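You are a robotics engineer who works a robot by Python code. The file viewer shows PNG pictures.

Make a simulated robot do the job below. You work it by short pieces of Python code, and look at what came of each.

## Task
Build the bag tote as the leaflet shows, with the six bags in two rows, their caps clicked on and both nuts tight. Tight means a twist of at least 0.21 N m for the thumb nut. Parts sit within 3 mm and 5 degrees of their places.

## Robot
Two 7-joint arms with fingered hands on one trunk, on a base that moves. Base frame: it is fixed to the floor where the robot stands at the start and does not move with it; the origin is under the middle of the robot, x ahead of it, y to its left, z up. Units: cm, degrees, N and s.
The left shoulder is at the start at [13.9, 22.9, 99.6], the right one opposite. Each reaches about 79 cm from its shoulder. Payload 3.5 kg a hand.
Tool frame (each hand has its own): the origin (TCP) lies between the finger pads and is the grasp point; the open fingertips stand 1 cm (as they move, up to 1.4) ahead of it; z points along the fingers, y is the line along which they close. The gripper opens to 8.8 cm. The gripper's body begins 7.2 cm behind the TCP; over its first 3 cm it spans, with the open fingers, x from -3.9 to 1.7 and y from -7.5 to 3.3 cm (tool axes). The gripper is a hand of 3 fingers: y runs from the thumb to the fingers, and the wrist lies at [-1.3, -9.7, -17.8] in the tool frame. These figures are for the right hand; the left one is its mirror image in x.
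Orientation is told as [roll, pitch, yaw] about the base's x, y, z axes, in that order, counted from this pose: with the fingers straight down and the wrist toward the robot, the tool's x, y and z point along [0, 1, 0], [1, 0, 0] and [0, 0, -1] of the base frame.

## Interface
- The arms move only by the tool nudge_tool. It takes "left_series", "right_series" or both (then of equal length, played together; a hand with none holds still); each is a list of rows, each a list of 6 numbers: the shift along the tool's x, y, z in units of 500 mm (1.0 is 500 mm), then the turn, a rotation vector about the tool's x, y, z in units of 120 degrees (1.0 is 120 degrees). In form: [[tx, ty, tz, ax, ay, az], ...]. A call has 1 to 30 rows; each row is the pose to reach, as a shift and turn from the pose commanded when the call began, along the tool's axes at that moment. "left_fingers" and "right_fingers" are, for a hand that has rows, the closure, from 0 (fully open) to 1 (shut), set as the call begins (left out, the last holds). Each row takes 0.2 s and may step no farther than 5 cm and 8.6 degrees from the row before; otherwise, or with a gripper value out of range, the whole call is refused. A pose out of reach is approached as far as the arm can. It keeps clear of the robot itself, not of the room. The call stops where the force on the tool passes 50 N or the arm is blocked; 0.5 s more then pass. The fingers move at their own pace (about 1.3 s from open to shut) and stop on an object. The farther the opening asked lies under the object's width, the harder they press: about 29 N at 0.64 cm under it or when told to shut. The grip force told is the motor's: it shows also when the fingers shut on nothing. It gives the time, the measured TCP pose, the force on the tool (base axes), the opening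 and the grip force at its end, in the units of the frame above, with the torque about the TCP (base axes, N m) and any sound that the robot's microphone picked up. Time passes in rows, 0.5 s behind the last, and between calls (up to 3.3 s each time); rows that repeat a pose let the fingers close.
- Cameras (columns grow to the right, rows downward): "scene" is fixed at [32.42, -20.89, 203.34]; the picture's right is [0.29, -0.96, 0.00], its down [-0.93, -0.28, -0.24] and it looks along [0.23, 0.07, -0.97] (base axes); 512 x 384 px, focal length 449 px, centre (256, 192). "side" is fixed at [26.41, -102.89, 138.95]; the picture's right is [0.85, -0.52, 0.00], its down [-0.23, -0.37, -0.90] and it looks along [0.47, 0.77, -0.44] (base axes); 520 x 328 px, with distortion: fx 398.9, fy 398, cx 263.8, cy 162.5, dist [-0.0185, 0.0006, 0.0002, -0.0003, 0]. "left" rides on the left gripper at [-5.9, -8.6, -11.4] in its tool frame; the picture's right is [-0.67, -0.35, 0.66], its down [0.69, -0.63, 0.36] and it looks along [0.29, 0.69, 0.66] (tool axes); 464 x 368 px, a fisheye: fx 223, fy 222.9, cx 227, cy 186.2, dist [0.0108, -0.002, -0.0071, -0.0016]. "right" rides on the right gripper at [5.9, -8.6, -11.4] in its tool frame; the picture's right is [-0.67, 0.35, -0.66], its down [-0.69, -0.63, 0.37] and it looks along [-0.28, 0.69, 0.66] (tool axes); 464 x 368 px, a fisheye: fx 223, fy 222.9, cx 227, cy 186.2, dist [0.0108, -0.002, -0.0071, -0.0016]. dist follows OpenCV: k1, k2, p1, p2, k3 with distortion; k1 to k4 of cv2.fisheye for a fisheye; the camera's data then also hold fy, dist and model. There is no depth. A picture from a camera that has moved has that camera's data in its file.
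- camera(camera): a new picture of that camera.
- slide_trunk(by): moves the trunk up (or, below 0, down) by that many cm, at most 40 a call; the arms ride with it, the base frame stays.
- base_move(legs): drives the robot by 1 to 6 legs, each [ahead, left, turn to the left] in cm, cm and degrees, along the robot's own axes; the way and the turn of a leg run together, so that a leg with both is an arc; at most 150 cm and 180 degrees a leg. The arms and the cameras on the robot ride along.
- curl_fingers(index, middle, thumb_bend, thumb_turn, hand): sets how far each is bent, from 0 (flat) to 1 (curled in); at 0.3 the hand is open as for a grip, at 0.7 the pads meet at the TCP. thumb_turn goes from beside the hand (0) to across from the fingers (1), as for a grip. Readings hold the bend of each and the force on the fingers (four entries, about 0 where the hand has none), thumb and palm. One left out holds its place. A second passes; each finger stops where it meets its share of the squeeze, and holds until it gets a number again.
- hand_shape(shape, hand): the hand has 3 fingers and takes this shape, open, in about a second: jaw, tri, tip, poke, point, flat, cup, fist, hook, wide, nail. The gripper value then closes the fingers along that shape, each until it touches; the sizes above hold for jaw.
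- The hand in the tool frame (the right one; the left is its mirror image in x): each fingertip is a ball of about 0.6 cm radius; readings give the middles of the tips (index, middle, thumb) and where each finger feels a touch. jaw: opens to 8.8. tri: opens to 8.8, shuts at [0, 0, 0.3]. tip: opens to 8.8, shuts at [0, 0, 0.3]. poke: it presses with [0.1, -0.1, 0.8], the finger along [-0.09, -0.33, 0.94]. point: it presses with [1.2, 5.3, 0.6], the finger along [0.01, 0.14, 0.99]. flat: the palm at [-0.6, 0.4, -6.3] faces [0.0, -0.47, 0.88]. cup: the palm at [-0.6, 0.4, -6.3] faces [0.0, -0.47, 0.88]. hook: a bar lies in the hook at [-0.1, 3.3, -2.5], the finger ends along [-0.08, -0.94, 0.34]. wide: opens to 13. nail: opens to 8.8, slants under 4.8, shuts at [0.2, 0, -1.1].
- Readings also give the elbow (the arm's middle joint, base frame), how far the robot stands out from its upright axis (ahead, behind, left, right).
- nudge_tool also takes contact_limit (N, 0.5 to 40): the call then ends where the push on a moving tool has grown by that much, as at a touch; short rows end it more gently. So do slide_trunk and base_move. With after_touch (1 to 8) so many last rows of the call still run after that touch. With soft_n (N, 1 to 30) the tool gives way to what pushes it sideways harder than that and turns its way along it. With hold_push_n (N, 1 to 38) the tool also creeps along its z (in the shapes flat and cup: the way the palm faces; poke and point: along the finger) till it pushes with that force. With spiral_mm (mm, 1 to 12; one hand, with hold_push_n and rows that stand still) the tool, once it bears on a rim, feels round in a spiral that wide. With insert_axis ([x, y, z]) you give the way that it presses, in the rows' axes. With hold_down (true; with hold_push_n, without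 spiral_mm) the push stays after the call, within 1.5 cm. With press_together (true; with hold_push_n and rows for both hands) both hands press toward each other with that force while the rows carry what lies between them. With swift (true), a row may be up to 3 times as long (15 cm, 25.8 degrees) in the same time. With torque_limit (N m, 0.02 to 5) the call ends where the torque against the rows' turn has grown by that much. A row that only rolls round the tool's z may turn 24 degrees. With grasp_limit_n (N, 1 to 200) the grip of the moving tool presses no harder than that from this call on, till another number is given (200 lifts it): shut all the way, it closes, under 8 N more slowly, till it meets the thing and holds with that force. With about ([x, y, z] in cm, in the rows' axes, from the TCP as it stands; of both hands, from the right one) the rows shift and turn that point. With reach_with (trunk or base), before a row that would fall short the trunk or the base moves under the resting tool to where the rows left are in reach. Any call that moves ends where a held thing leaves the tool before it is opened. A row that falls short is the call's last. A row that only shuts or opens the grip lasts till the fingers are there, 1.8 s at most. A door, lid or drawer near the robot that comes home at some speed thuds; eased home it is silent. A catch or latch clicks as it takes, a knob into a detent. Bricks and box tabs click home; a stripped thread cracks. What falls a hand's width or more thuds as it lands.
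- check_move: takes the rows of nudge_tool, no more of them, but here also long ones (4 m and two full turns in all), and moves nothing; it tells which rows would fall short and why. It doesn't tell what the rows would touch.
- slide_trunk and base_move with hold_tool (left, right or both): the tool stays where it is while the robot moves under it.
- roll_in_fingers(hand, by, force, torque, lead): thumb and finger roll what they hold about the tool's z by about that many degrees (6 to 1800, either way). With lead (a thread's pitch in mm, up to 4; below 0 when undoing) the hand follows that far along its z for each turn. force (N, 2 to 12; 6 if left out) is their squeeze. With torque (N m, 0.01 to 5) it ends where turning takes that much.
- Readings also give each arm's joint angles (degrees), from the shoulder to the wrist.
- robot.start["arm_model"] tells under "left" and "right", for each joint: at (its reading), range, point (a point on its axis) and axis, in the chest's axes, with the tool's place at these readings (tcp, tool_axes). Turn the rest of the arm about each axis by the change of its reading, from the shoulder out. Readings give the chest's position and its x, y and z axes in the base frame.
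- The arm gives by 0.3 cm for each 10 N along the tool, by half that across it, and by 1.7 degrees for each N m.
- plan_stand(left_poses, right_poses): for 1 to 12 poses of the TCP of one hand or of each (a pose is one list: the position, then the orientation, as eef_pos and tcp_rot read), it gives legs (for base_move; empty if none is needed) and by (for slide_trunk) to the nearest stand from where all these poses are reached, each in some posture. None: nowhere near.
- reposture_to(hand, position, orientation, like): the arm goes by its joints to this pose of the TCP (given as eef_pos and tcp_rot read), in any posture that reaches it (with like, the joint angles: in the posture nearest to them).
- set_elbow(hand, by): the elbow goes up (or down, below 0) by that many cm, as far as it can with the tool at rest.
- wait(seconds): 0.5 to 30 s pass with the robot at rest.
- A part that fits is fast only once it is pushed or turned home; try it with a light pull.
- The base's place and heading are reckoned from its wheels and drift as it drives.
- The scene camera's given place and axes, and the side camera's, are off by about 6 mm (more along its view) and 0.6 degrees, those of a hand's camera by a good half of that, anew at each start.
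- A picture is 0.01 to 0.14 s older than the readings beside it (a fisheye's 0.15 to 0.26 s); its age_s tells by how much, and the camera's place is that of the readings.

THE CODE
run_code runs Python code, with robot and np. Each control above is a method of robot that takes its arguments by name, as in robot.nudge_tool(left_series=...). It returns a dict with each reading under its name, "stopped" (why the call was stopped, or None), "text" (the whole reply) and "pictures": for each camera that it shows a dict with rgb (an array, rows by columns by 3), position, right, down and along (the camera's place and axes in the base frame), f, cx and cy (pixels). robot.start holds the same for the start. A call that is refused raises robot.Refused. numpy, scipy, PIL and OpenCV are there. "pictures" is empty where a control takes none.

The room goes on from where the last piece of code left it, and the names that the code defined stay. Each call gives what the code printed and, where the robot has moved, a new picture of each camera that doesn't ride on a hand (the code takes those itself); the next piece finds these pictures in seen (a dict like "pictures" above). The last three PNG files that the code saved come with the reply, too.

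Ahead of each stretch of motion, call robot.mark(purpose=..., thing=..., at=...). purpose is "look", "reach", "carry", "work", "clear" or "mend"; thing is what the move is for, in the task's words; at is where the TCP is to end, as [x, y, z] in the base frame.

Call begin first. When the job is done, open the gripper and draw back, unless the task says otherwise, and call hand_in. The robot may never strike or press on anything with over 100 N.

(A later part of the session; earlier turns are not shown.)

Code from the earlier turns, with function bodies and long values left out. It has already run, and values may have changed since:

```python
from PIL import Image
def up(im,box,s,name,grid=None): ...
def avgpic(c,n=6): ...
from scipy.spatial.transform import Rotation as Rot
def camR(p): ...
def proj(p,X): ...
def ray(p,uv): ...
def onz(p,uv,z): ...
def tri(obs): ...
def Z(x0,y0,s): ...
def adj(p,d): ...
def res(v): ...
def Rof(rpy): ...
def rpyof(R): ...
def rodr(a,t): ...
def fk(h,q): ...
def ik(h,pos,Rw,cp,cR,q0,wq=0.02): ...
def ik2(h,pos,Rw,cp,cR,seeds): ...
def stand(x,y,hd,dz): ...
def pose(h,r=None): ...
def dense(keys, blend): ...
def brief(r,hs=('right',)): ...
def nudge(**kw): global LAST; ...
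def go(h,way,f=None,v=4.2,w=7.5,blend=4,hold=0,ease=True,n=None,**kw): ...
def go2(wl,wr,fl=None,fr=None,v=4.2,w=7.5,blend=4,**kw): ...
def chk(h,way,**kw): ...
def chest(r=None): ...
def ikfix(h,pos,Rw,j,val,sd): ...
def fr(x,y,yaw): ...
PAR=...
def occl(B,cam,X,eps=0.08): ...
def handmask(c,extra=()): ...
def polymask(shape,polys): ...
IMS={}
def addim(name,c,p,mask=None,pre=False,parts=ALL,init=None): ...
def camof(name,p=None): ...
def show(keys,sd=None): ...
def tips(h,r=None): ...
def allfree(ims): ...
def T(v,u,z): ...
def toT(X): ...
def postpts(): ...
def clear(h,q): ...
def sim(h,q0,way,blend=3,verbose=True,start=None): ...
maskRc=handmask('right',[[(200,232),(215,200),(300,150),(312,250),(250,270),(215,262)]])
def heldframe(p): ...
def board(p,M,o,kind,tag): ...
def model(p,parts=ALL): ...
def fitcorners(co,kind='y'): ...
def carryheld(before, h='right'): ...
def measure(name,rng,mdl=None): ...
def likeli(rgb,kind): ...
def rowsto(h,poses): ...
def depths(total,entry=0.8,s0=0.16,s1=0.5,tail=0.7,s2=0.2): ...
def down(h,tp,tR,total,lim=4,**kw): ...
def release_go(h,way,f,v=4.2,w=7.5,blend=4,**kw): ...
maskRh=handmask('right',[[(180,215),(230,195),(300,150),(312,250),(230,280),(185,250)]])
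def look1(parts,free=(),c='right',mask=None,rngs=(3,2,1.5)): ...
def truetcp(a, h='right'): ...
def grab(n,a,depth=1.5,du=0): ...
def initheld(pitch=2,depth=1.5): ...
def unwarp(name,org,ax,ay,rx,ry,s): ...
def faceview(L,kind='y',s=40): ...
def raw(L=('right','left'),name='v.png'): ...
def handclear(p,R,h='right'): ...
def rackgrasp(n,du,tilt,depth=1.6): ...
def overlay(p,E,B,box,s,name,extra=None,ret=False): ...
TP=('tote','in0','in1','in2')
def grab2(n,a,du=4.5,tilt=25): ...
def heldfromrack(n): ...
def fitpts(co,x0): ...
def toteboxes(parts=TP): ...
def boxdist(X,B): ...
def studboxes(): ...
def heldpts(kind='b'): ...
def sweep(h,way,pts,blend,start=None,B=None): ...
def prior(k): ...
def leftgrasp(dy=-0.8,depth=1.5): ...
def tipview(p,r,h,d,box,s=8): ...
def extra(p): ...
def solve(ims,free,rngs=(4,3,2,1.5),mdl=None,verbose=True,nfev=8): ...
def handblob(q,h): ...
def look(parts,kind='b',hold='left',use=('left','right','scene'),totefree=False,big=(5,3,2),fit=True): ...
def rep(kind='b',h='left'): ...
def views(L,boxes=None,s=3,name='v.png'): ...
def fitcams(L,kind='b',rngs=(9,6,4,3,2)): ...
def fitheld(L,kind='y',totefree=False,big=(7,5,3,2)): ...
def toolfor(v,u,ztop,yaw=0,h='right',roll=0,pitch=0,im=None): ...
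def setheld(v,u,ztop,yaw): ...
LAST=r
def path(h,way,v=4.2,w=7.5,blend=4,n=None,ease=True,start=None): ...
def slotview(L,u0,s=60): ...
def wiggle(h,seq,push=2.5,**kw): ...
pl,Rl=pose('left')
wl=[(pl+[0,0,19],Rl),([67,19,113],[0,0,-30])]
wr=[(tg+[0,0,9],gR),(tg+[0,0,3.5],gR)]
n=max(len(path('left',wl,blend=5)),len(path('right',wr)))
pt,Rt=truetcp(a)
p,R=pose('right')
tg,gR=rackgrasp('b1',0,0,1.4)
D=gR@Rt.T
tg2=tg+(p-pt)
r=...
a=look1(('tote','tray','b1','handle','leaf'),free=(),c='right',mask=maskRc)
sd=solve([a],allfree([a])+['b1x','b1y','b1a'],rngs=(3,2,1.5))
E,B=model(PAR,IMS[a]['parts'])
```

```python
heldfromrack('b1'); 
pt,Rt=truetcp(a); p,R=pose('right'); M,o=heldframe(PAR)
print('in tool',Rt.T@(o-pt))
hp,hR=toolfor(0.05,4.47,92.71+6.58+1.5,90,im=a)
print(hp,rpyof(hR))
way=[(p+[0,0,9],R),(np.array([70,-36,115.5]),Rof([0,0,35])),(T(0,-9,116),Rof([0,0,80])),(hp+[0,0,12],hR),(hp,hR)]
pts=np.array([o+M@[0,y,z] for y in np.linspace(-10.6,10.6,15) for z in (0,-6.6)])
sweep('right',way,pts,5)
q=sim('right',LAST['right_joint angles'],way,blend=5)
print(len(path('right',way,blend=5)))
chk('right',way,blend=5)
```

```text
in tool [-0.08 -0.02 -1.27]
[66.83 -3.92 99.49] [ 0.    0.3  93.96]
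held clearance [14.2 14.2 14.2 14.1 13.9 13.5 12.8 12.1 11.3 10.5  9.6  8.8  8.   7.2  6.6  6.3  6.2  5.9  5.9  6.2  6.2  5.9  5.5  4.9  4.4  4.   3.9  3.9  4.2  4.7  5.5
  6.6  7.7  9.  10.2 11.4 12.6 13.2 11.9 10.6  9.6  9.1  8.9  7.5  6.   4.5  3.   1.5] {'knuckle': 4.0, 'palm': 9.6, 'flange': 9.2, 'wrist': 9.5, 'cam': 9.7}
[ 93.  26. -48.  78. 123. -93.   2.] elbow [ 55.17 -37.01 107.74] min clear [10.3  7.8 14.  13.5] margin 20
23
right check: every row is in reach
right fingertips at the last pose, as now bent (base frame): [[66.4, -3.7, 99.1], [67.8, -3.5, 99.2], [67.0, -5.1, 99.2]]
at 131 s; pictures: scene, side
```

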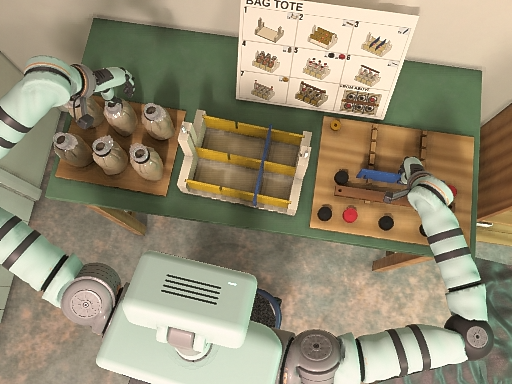

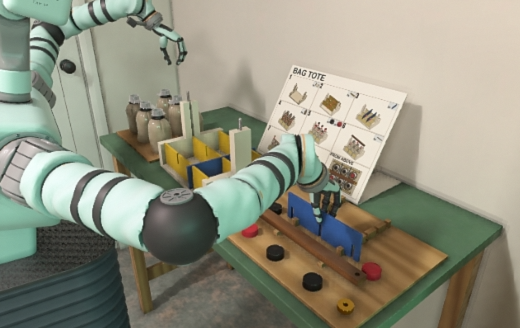

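```python
before=LAST
robot.mark(purpose='carry',thing='second blue divider',at=list(hp))
r=go('right',way,blend=5,v=3.8,w=7,hold=1)
carryheld(before)
print(r['right_elbow'],clear('right',r['right_joint angles']),r['right_fingertips'])
raw()
```

```text
t=137.2 stopped=None
 right: pos [66.87, -4.02, 99.5] rot [-0.5, 0.3, 93.9] F [-0.9, 1.0, -1.2] T [0.0, -0.01, -0.01] w 0.0 grip 11.8 ff [11.0, 2.8, 0.0, 0.1, 13.8, 0.0] q [92.9, 27.2, -48.6, 79.6, 122.1, -92.9, 2.2]
  >> right joints allow a turn about the tool's z of: [140.0, -60.0]
[55.35, -37.46, 107.61] [10.4  7.9 14.  13.5] [[0.54, 0.42, 0.35], [-0.9, 0.59, 0.29], [0.06, -0.87, 0.37]]
at 137 s; pictures: scene, side, v.png
```

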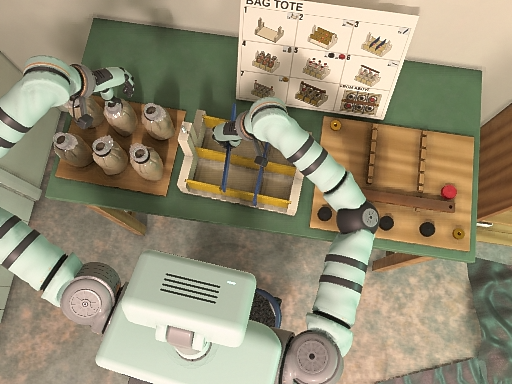

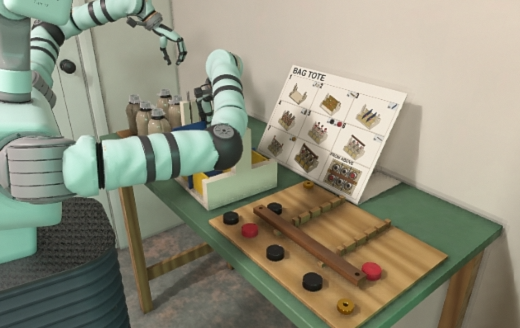

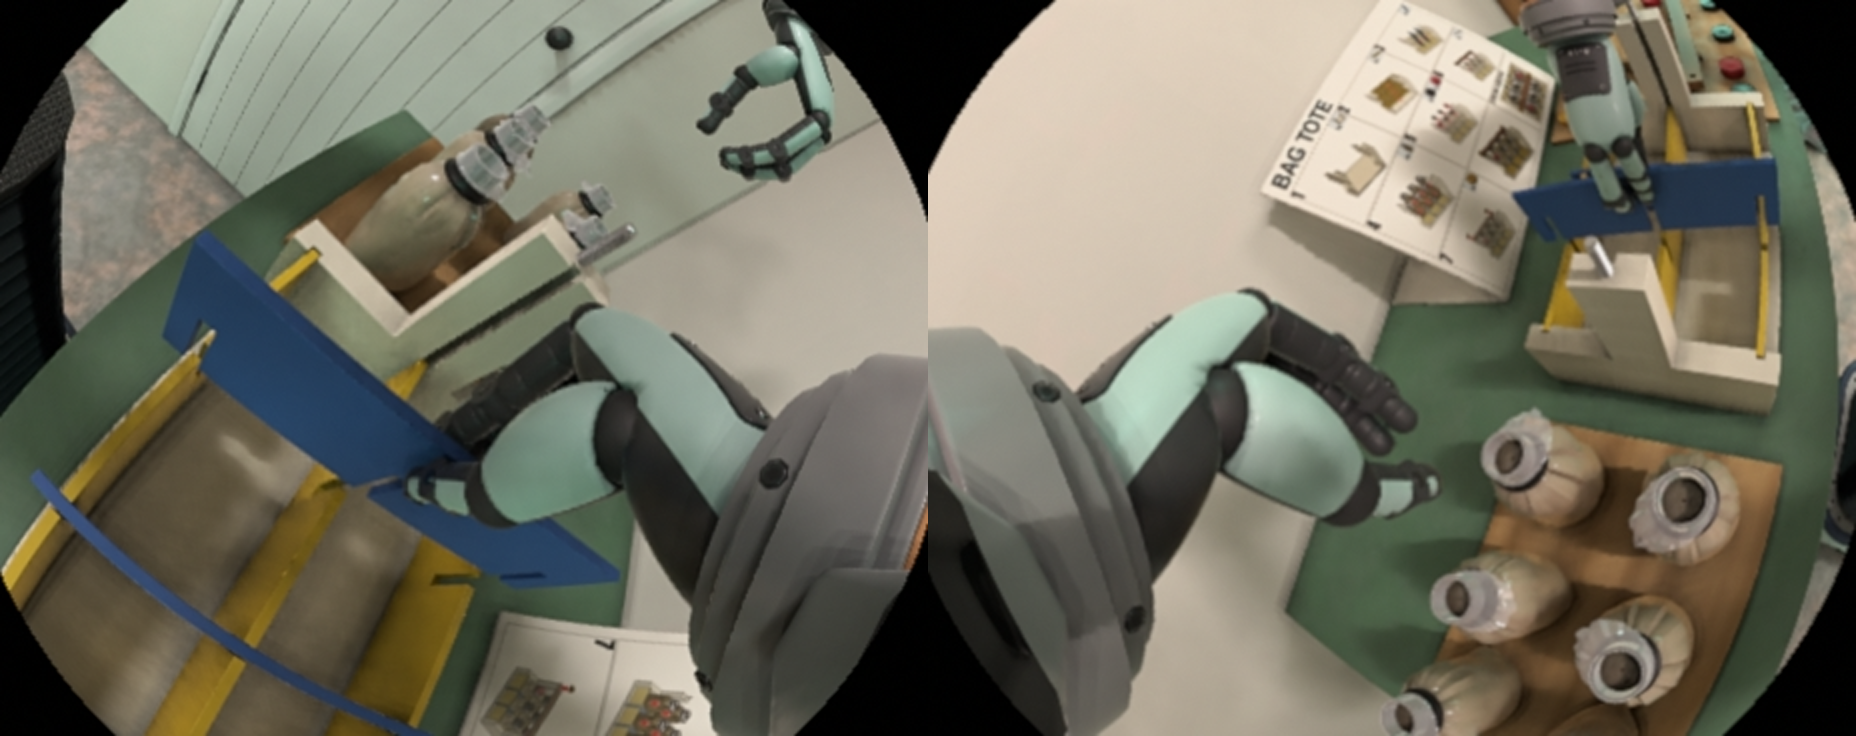

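```python
robot.mark(purpose='carry',thing='second blue divider',at=list(pose('right')[0]))
r=robot.set_elbow(hand='right',by=10); LAST=r; brief(r)
print(r['right_elbow'],clear('right',r['right_joint angles']))
p,R=pose('right'); sim('right',r['right_joint angles'],[(p-[0,0,5.6],R)])
L=look(TP+('ib1','heldb','leaf'),kind='b',big=(9,6,4,3,2))
rep('b','right'); views(L)
```

```text
t=138.4 stopped=None
 right: pos [66.92, -4.01, 99.51] rot [-0.5, 0.3, 93.9] F [0.8, 0.5, -0.1] T [0.0, 0.03, 0.01] w 0.0 grip 11.9 ff [10.8, 3.0, 0.0, 0.1, 13.9, 0.0] q [113.4, 36.9, -82.5, 80.3, 142.5, -64.8, -16.5]
[54.06, -38.66, 118.17] [16.5 12.1 14.1 13.5]
[108.  36. -85.  82. 137. -59. -19.] elbow [ 54.98 -38.72 115.32] min clear [13.7  7.4 10.8 11.4] margin 23
{'le45': (362, 0.12)}
le45 [-0.    0.16 -0.08 -0.14 -0.01  0.04]
{'ri45': (319, 0.2)}
ri45 [-0.06  0.17  0.08  0.06 -0.11 -0.01]
{'le45': (72, 0.28), 'ri45': (94, 0.21), 'sc45': (25, 0.75)}
Hx=67.07, Hy=-4.24, Hz=100.99, Hr=-0.78, Hp=-0.98, Ha=97.10
{'le45': (464, 0.14), 'ri45': (532, 0.2), 'sc45': (294, 0.11)}
Hx=67.09±0.02, Hy=-4.16±0.02, Hz=100.75±0.02, Hr=0.01±0.16, Hp=-0.86±0.18, Ha=96.90±0.08, tx=67.06, ty=-8.30, tyaw=3.69
le45 [ 0.01  0.16 -0.06 -0.13 -0.    0.05]
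ri45 [-0.06  0.1   0.13 -0.05 -0.11 -0.03]
sc45 [0. 0. 0. 0. 0. 0.]
bottom + [-8.69  3.72 94.18]
bottom - [ 9.28  4.73 94.17]
top + [ -8.69   3.63 100.75]
top - [  9.29   4.63 100.75]
in tool [-0.17 -0.17 -1.24] axes [[0.052, 0.998, -0.021], [0.999, -0.052, -0.009], [-0.01, -0.02, -1.0]]
at 138 s; pictures: scene, side
```

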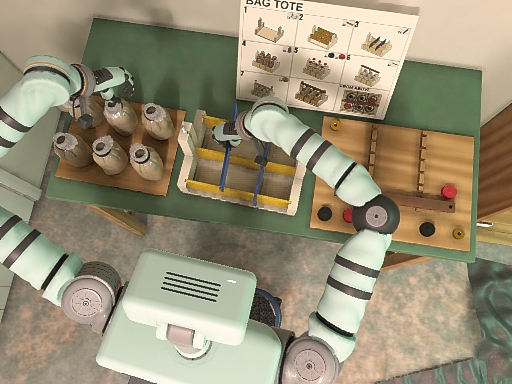

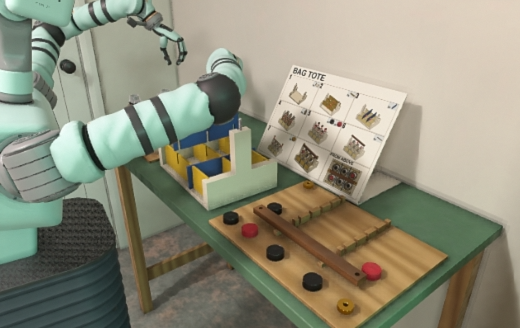

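View v.png

```text
The path v.png is not an absolute path, it should start with `/`. Maybe you meant /v.png?
```

```python
import os; print(os.getcwd())
views(L,boxes=[(280,30,450,200),(10,100,330,340),None],s=4,name='w.png'); slotview(L[:2],4.5)
```

```text
/workdir/runs/start0
at 138 s; pictures: s.png
```

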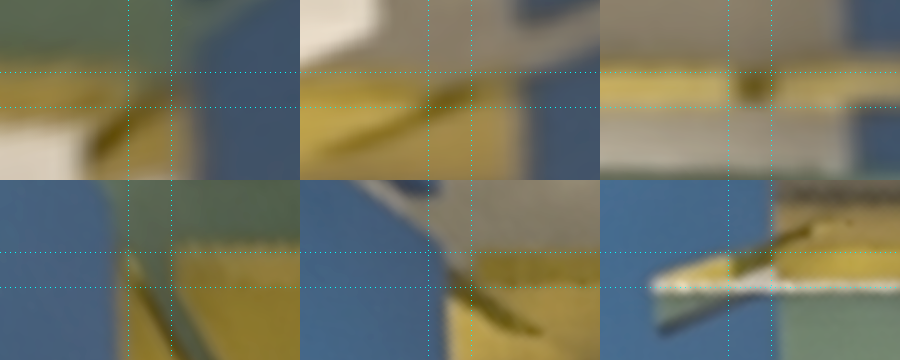

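```python
print(Image.open('w.png').size)
views(L[:2],boxes=[(280,50,450,200),(10,100,330,340)],s=4,name='w.png'); faceview(L[:2],'b')
```

```text
(2560, 960)
at 138 s; pictures: w.png, f.png
```

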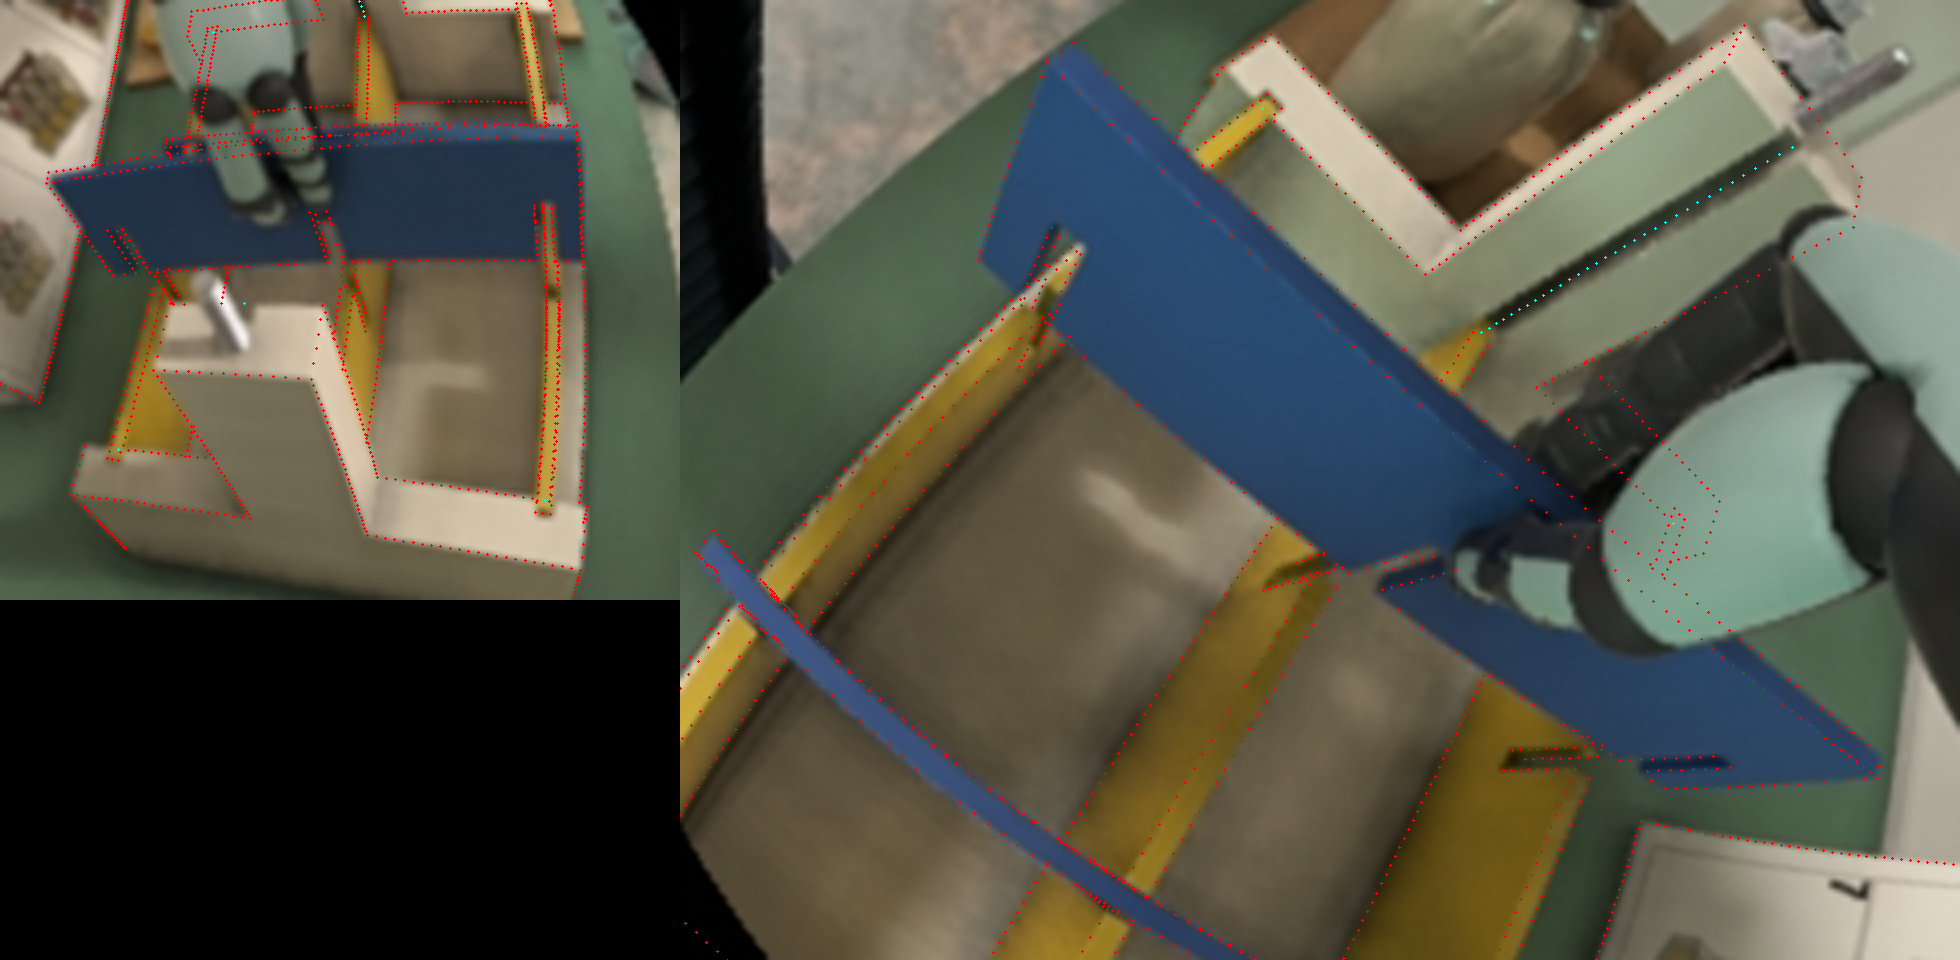

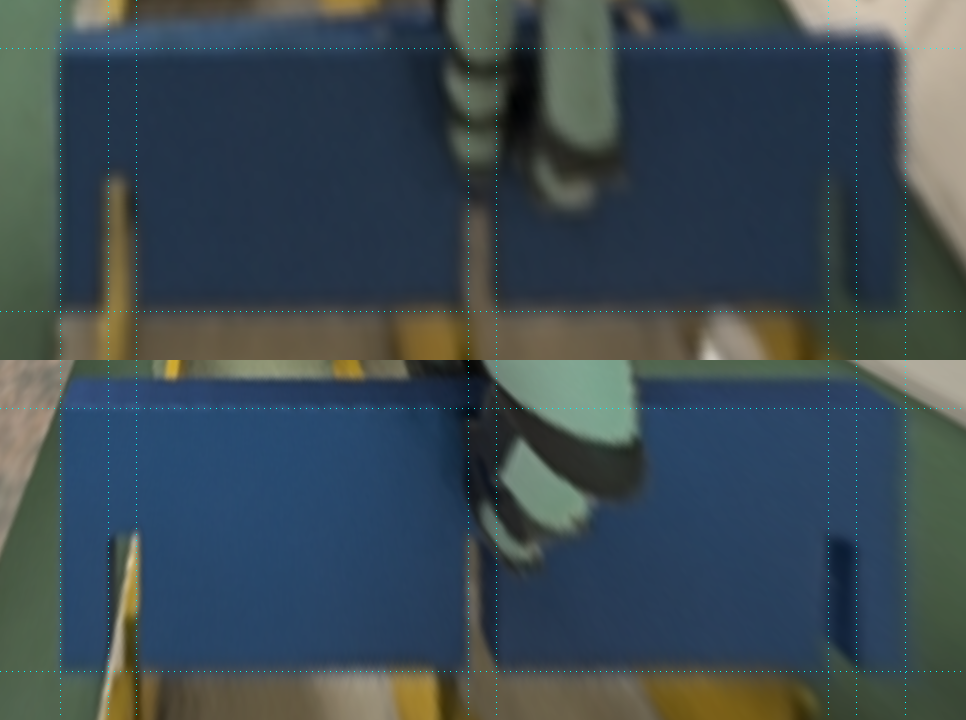

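```python
hp,hR=toolfor(0.07,4.48,92.71+6.58+0.3,90,im=L[1]); before=LAST
robot.mark(purpose='carry',thing='second blue divider',at=list(hp-[0,0,5]))
r=go('right',[(hp,hR)],v=0.8,w=2,hold=1); carryheld(before)
L=look(TP+('ib1','heldb','leaf'),kind='b',big=(4,3,2))
rep('b','right'); views(L[:2],boxes=[(280,50,450,200),(10,100,330,340)],s=4,name='w.png'); slotview(L[:2],4.5)
```

```text
t=139.9 stopped=None
 right: pos [66.71, -3.74, 98.3] rot [-0.4, 0.9, 90.8] F [-0.1, 0.1, 0.1] T [0.01, 0.02, 0.02] w 0.0 grip 12.3 ff [11.1, 2.9, 0.0, 0.1, 14.0, 0.0] q [113.6, 36.7, -84.3, 82.2, 139.0, -61.3, -12.6]
  >> right joints allow a turn about the tool's z of: [100.0, -60.0]
{'le46': (351, 0.11)}
le46 [-0.07  0.11 -0.08 -0.09 -0.03  0.04]
{'ri46': (332, 0.19)}
ri46 [ 0.01  0.18  0.02  0.12 -0.22 -0.02]
{'le46': (71, 0.64), 'ri46': (102, 0.38), 'sc46': (25, 0.53)}
Hx=66.90, Hy=-3.94, Hz=99.77, Hr=-0.11, Hp=-0.65, Ha=93.54
{'le46': (460, 0.15), 'ri46': (521, 0.21), 'sc46': (284, 0.12)}
Hx=66.83±0.02, Hy=-3.79±0.02, Hz=99.62±0.02, Hr=-0.48±0.16, Hp=0.41±0.17, Ha=93.19±0.08, tx=67.06, ty=-8.30, tyaw=3.69
le46 [-0.06  0.1  -0.07 -0.09 -0.03  0.05]
ri46 [ 0.01  0.13  0.08  0.02 -0.19 -0.04]
sc46 [0. 0. 0. 0. 0. 0.]
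bottom + [-8.88  4.55 92.97]
bottom - [ 9.12  4.4  93.12]
top + [-8.94  4.6  99.55]
top - [ 9.06  4.44 99.7 ]
in tool [-0.13 -0.07 -1.32] axes [[0.042, 0.999, -0.009], [0.999, -0.042, 0.002], [0.002, -0.009, -1.0]]
at 140 s; pictures: scene, side, w.png, s.png
```

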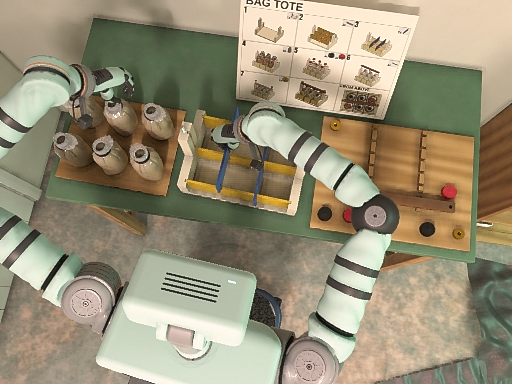

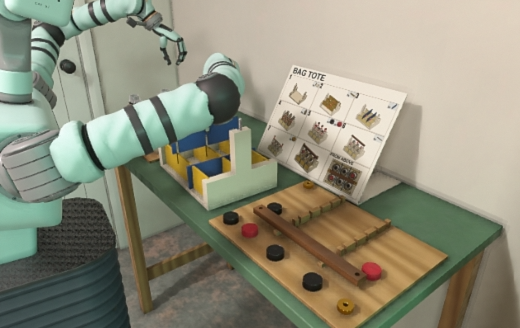

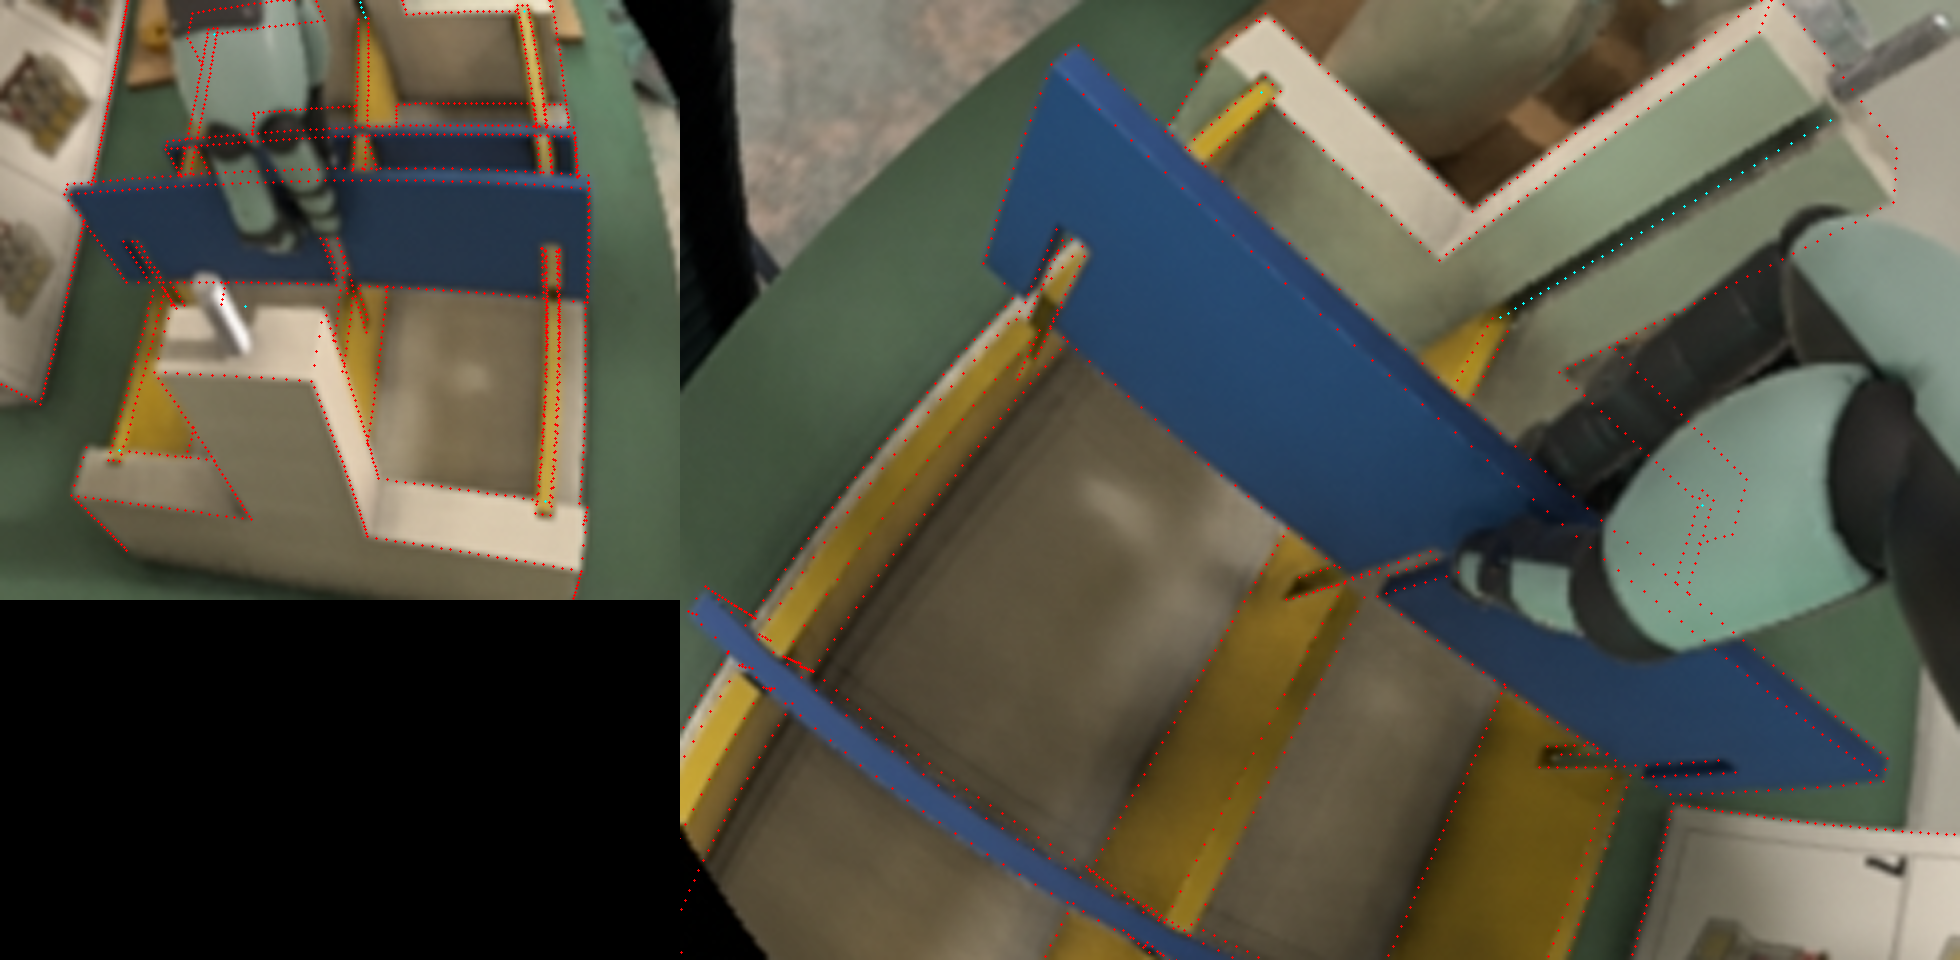

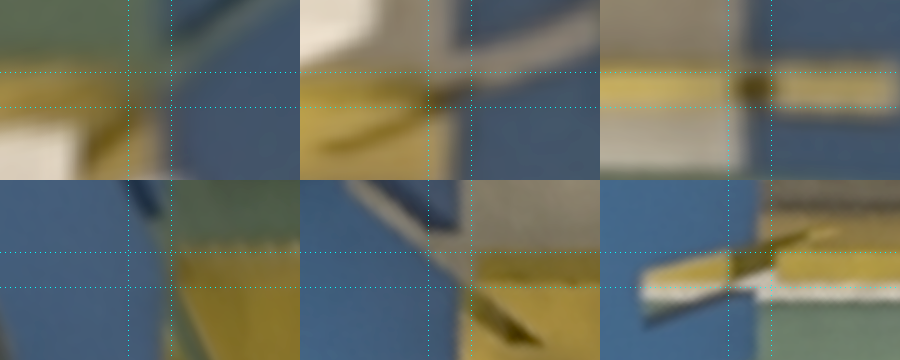

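```python
p,R=pose('right'); M,_=fr(0,0,PAR['tyaw'])
tp=p+M@[-0.02,0.0,0]; tR=Rot.from_euler('z',0.3,degrees=True).as_matrix()@R
before=LAST; z00=p[2]
r=down('right',tp,tR,4.5,lim=3.5); carryheld(before)
print(z00-pose('right')[0][2])
```

```text
t=143.2 stopped=stopped in row 14 (right hand): the force on the tool changed by as much as was asked; the commanded pose now lies on the row's line, as far along as the tool got
 right: pos [66.81, -3.8, 94.68] rot [-0.2, 0.8, 90.8] F [-0.1, -0.1, 0.3] T [0.01, -0.01, 0.0] w 0.0 grip 12.2 ff [10.1, 3.4, 0.1, 0.1, 13.4, 0.0] q [110.4, 35.7, -86.2, 83.1, 135.3, -56.9, -14.4]
  >> right joints allow a turn about the tool's z of: [100.0, -70.0] | stopped in row 14 (right hand): the force on the tool changed by as much as was asked; the commanded pose now lies on the row's line, as far along as the tool got
3.6199999999999903
at 143 s; pictures: scene, side
```

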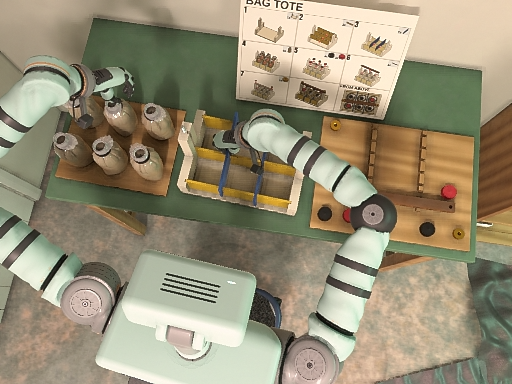

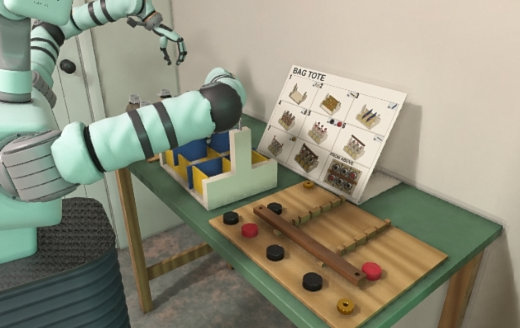

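```python
L=look(TP+('ib1','heldb','leaf'),kind='b',big=(4,3,2))
rep('b','right'); views(L[:2],boxes=[(280,50,450,200),(10,100,330,340)],s=4,name='w.png'); slotview(L[:2],4.5)
```

```text
{'le47': (336, 0.13)}
le47 [-0.07  0.12 -0.07 -0.1  -0.    0.05]
{'ri47': (302, 0.16)}
ri47 [-0.05  0.2  -0.    0.17  0.01  0.08]
{'le47': (45, 0.61), 'ri47': (81, 0.18), 'sc47': (23, 0.39)}
Hx=66.90, Hy=-3.91, Hz=96.00, Hr=0.25, Hp=-0.33, Ha=94.99
{'le47': (443, 0.16), 'ri47': (468, 0.18), 'sc47': (287, 0.12)}
Hx=66.91±0.02, Hy=-3.85±0.02, Hz=95.99±0.03, Hr=0.20±0.19, Hp=0.55±0.17, Ha=94.95±0.11, tx=67.06, ty=-8.30, tyaw=3.69
le47 [-0.07  0.12 -0.07 -0.1  -0.01  0.07]
ri47 [-0.03  0.14  0.04  0.05 -0.05  0.09]
sc47 [0. 0. 0. 0. 0. 0.]
bottom + [-8.88  4.19 89.44]
bottom - [ 9.12  4.59 89.38]
top + [-8.86  4.26 96.02]
top - [ 9.14  4.65 95.96]
in tool [-0.1  -0.07 -1.31] axes [[0.072, 0.997, -0.005], [0.997, -0.072, -0.006], [-0.006, -0.004, -1.0]]
at 143 s; pictures: w.png, s.png
```

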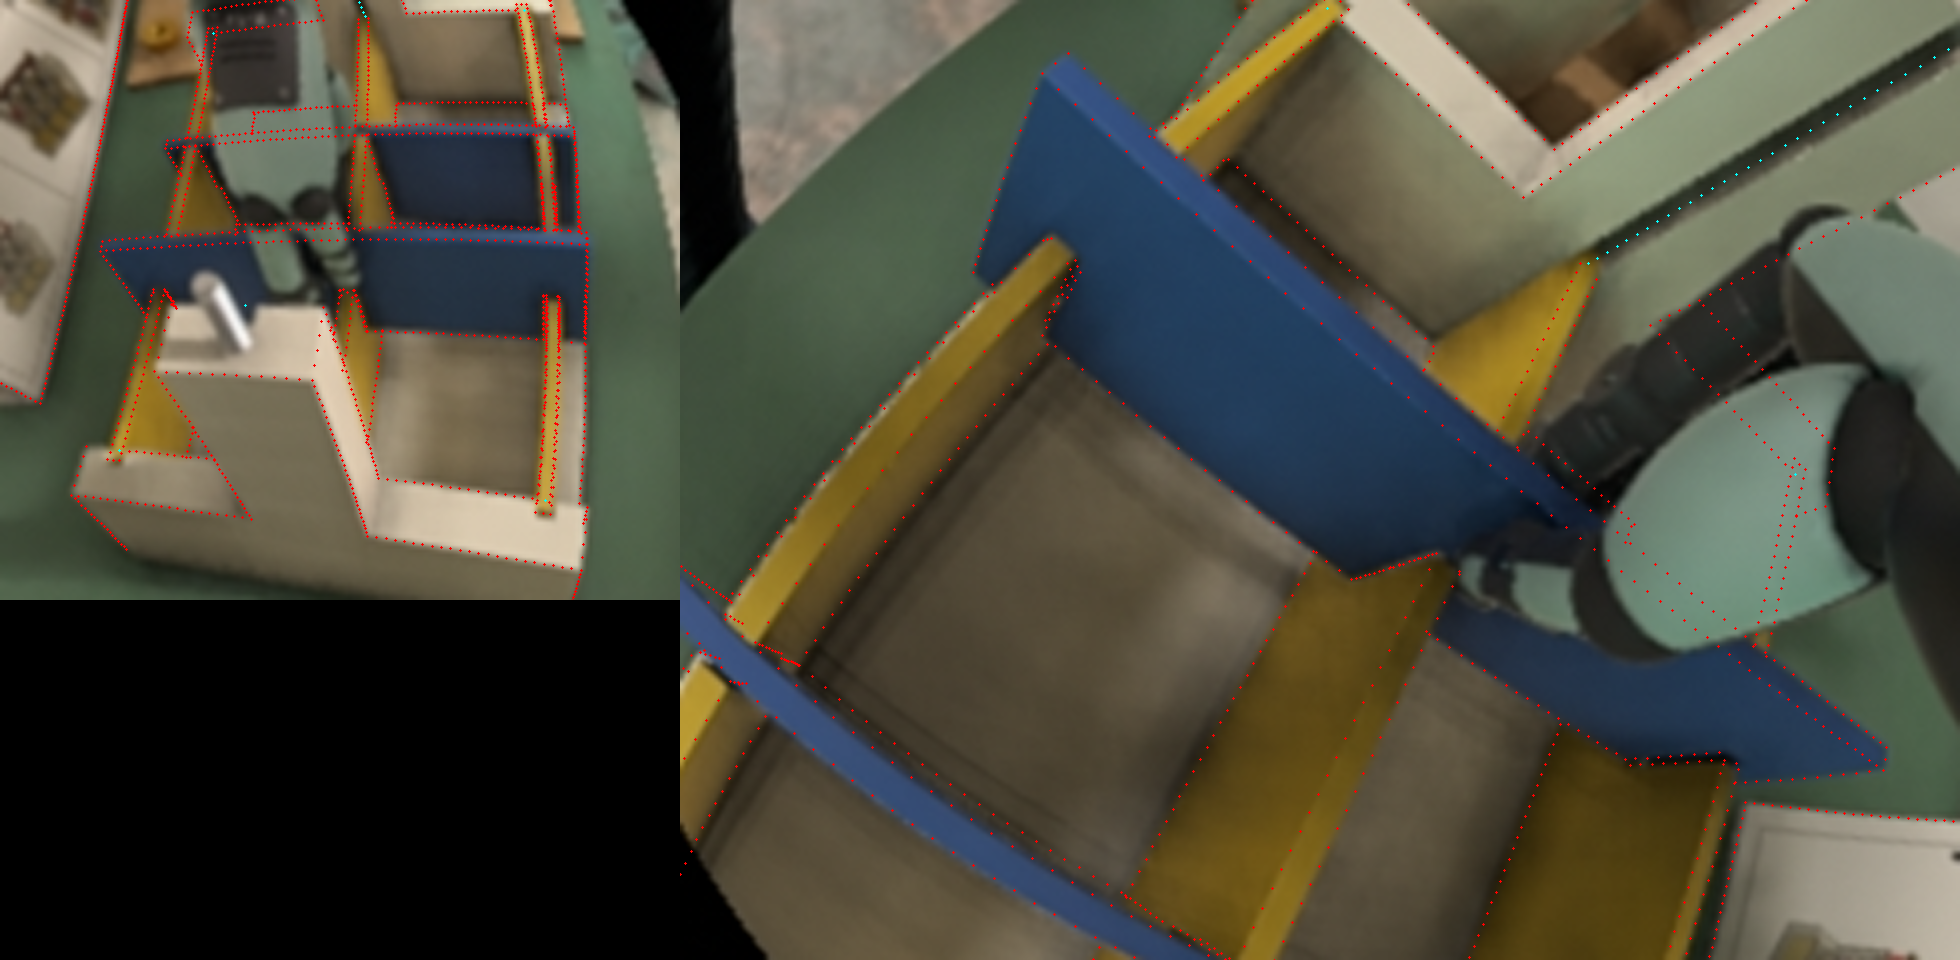

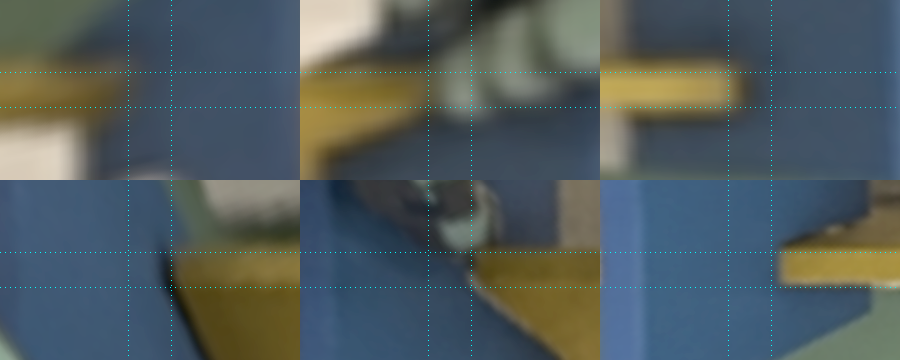

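```python
before=LAST
robot.mark(purpose='work',thing='second blue divider',at=list(pose('right')[0]-[0,0,1]))
r=wiggle('right',[(0,0.04,-0.5,0),(0,0.07,-0.9,0),(0,0.07,-1.2,0),(0,0.07,-1.5,0),(0,0.07,-1.8,0),(0,0.07,-1.8,0)],push=2); carryheld(before)
print(z00-pose('right')[0][2], r['right_fingertips'])
L=look(TP+('ib1','heldb','leaf'),kind='b',big=(4,3,2))
rep('b','right'); views(L[:2],boxes=[(280,50,450,200),(10,100,330,340)],s=4,name='w.png'); slotview(L[:2],4.5)
```

```text
t=144.5 stopped=None
 right: pos [66.65, -3.63, 94.74] rot [-0.3, 1.2, 89.4] F [0.7, 0.0, 1.2] T [-0.01, 0.01, 0.04] w 0.0 grip 12.2 ff [9.9, 3.7, 0.0, 0.0, 13.8, 0.0] q [110.8, 35.7, -86.9, 83.5, 134.5, -56.0, -12.6]
  >> right joints allow a turn about the tool's z of: [90.0, -70.0]
3.5600000000000023 [[0.46, 0.34, 0.39], [-0.9, 0.59, 0.29], [-0.12, -0.87, 0.29]]
{'le48': (333, 0.13)}
le48 [-0.06  0.09 -0.08 -0.09 -0.02  0.05]
{'ri48': (305, 0.17)}
ri48 [-0.    0.2   0.08  0.05  0.01  0.03]
{'le48': (40, 0.55), 'ri48': (81, 0.18), 'sc48': (24, 0.45)}
Hx=66.86, Hy=-3.81, Hz=96.00, Hr=0.25, Hp=0.41, Ha=94.87
{'le48': (443, 0.16), 'ri48': (445, 0.16), 'sc48': (283, 0.11)}
Hx=66.88±0.02, Hy=-3.76±0.02, Hz=96.01±0.02, Hr=0.16±0.18, Hp=1.33±0.17, Ha=94.84±0.10, tx=67.06, ty=-8.30, tyaw=3.69
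le48 [-0.06  0.09 -0.08 -0.09 -0.02  0.06]
ri48 [ 0.03  0.13  0.13 -0.08 -0.05  0.03]
sc48 [0. 0. 0. 0. 0. 0.]
bottom + [-8.9   4.21 89.46]
bottom - [ 9.1   4.57 89.41]
top + [-8.88  4.36 96.04]
top - [ 9.11  4.72 95.99]
in tool [-0.24 -0.16 -1.27] axes [[0.095, 0.995, 0.002], [0.995, -0.095, -0.006], [-0.006, 0.002, -1.0]]
at 145 s; pictures: scene, side, w.png, s.png
```

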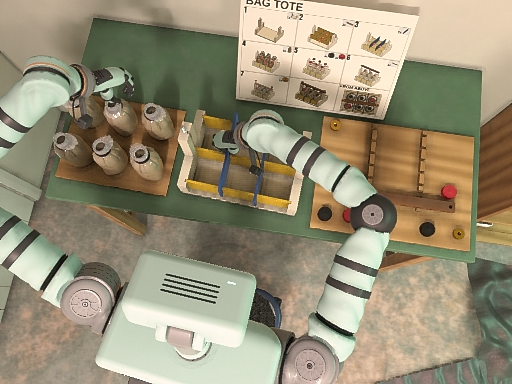

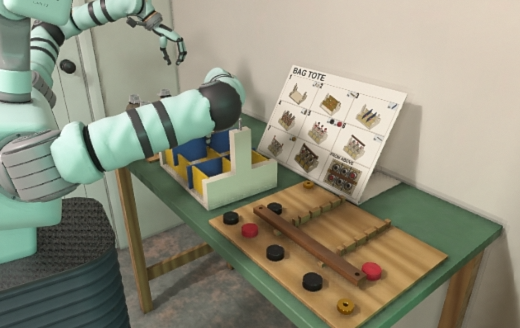

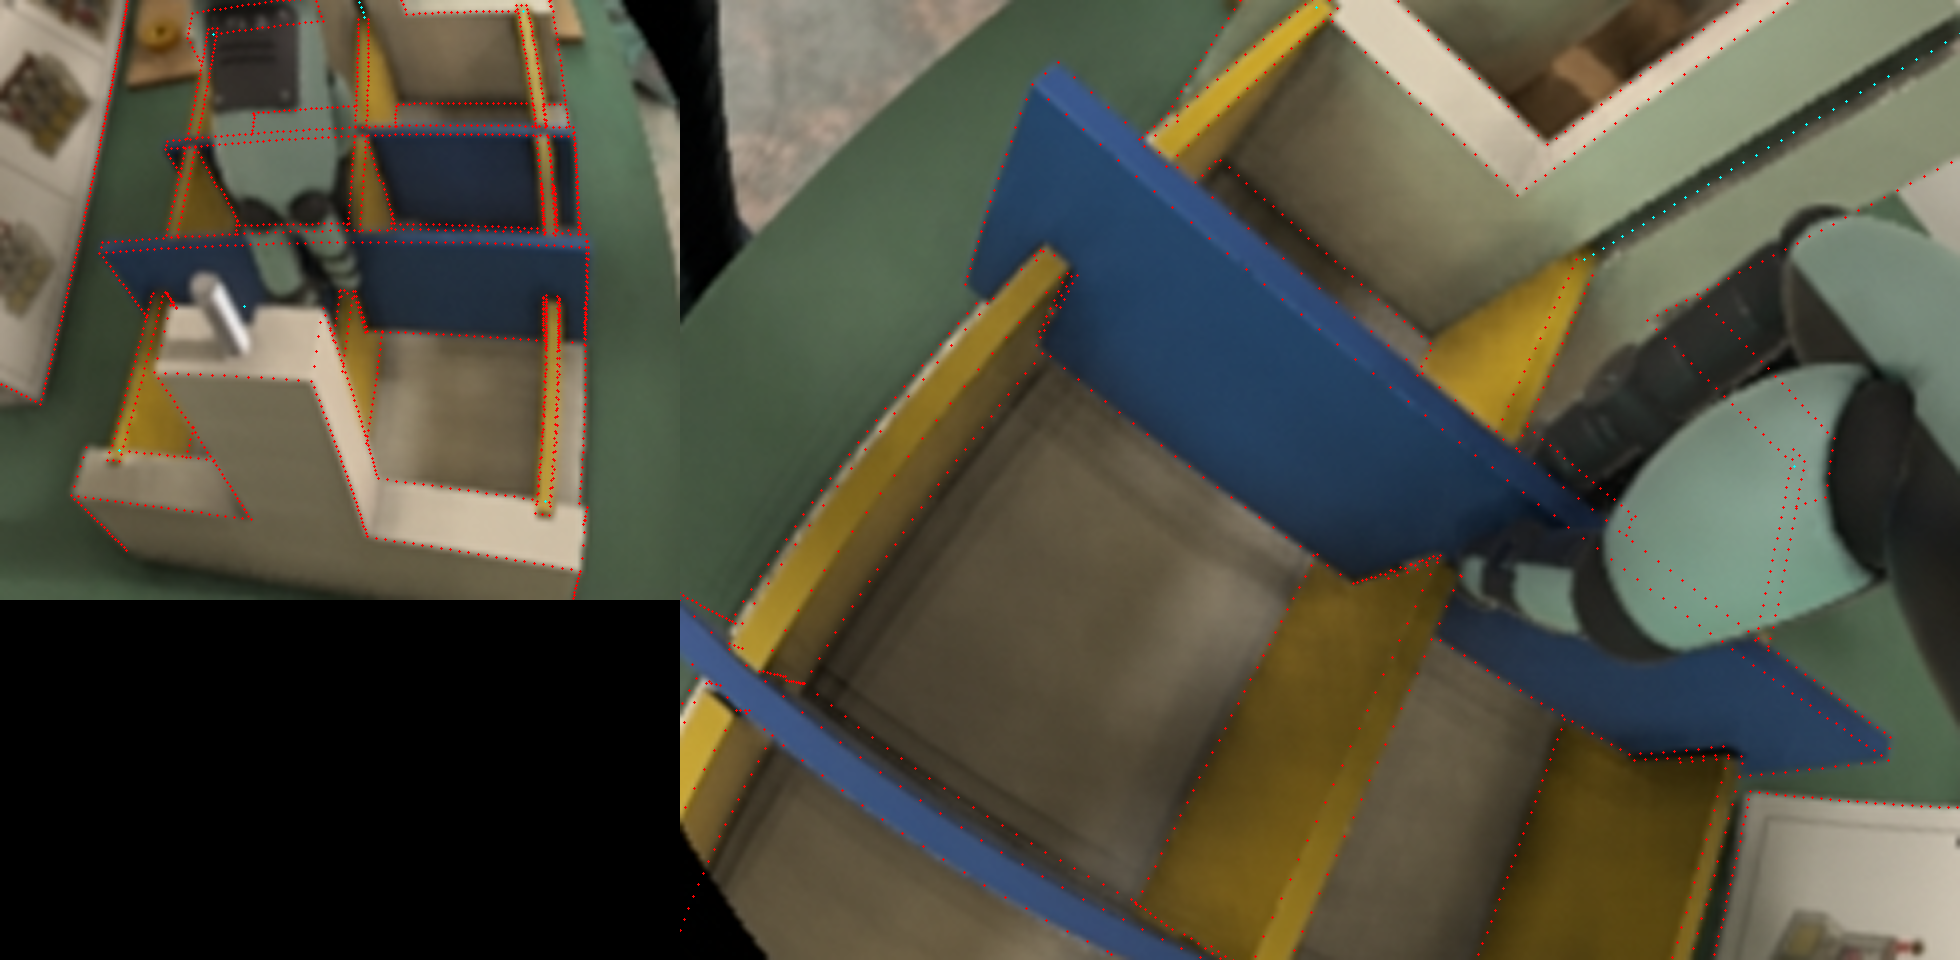

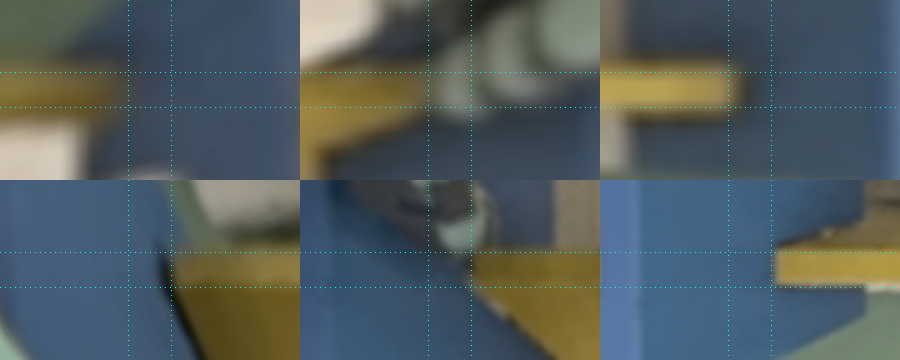

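```python
before=LAST
p,R=pose('right')
r=nudge(right_series=rowsto('right',[(p+[0,0,0.15],R),(p+[0,0,0.25],R),(p+[0,0,0.25],R)])); carryheld(before)
print(z00-pose('right')[0][2], r['right_fingertips'])
L=look(TP+('ib1','heldb','leaf'),kind='b',big=(4,3,2))
rep('b','right');  slotview(L[:2],4.5)
```

```text
t=145.2 stopped=None
 right: pos [66.77, -3.76, 94.89] rot [-0.2, 1.2, 89.3] F [0.3, 0.9, -0.4] T [0.01, 0.02, -0.01] w 0.0 grip 11.8 ff [10.9, 3.3, 0.0, 0.0, 14.3, 0.1] q [111.0, 35.8, -86.8, 83.5, 134.6, -56.2, -12.5]
  >> right joints allow a turn about the tool's z of: [90.0, -70.0]
3.4099999999999966 [[0.46, 0.34, 0.39], [-0.9, 0.59, 0.29], [-0.06, -0.87, 0.33]]
{'le49': (328, 0.13)}
le49 [-0.05  0.11 -0.08 -0.08 -0.02  0.05]
{'ri49': (292, 0.17)}
ri49 [-0.08  0.22 -0.1   0.1  -0.16  0.07]
{'le49': (36, 0.78), 'ri49': (81, 0.28), 'sc49': (25, 0.64)}
Hx=66.93, Hy=-3.90, Hz=96.21, Hr=0.94, Hp=-0.89, Ha=95.29
{'le49': (439, 0.16), 'ri49': (453, 0.19), 'sc49': (285, 0.12)}
Hx=66.78±0.02, Hy=-3.73±0.02, Hz=96.06±0.03, Hr=-0.05±0.21, Hp=0.66±0.18, Ha=94.57±0.10, tx=67.06, ty=-8.30, tyaw=3.69
le49 [-0.06  0.1  -0.08 -0.09 -0.01  0.06]
ri49 [-0.06  0.14 -0.04 -0.06 -0.19  0.06]
sc49 [0. 0. 0. 0. 0. 0.]
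bottom + [-8.97  4.36 89.47]
bottom - [ 9.03  4.64 89.49]
top + [-8.98  4.44 96.05]
top - [ 9.02  4.71 96.07]
in tool [-0.02  0.   -1.17] axes [[0.092, 0.996, -0.01], [0.996, -0.092, -0.001], [-0.002, -0.01, -1.0]]
at 145 s; pictures: scene, side, s.png
```

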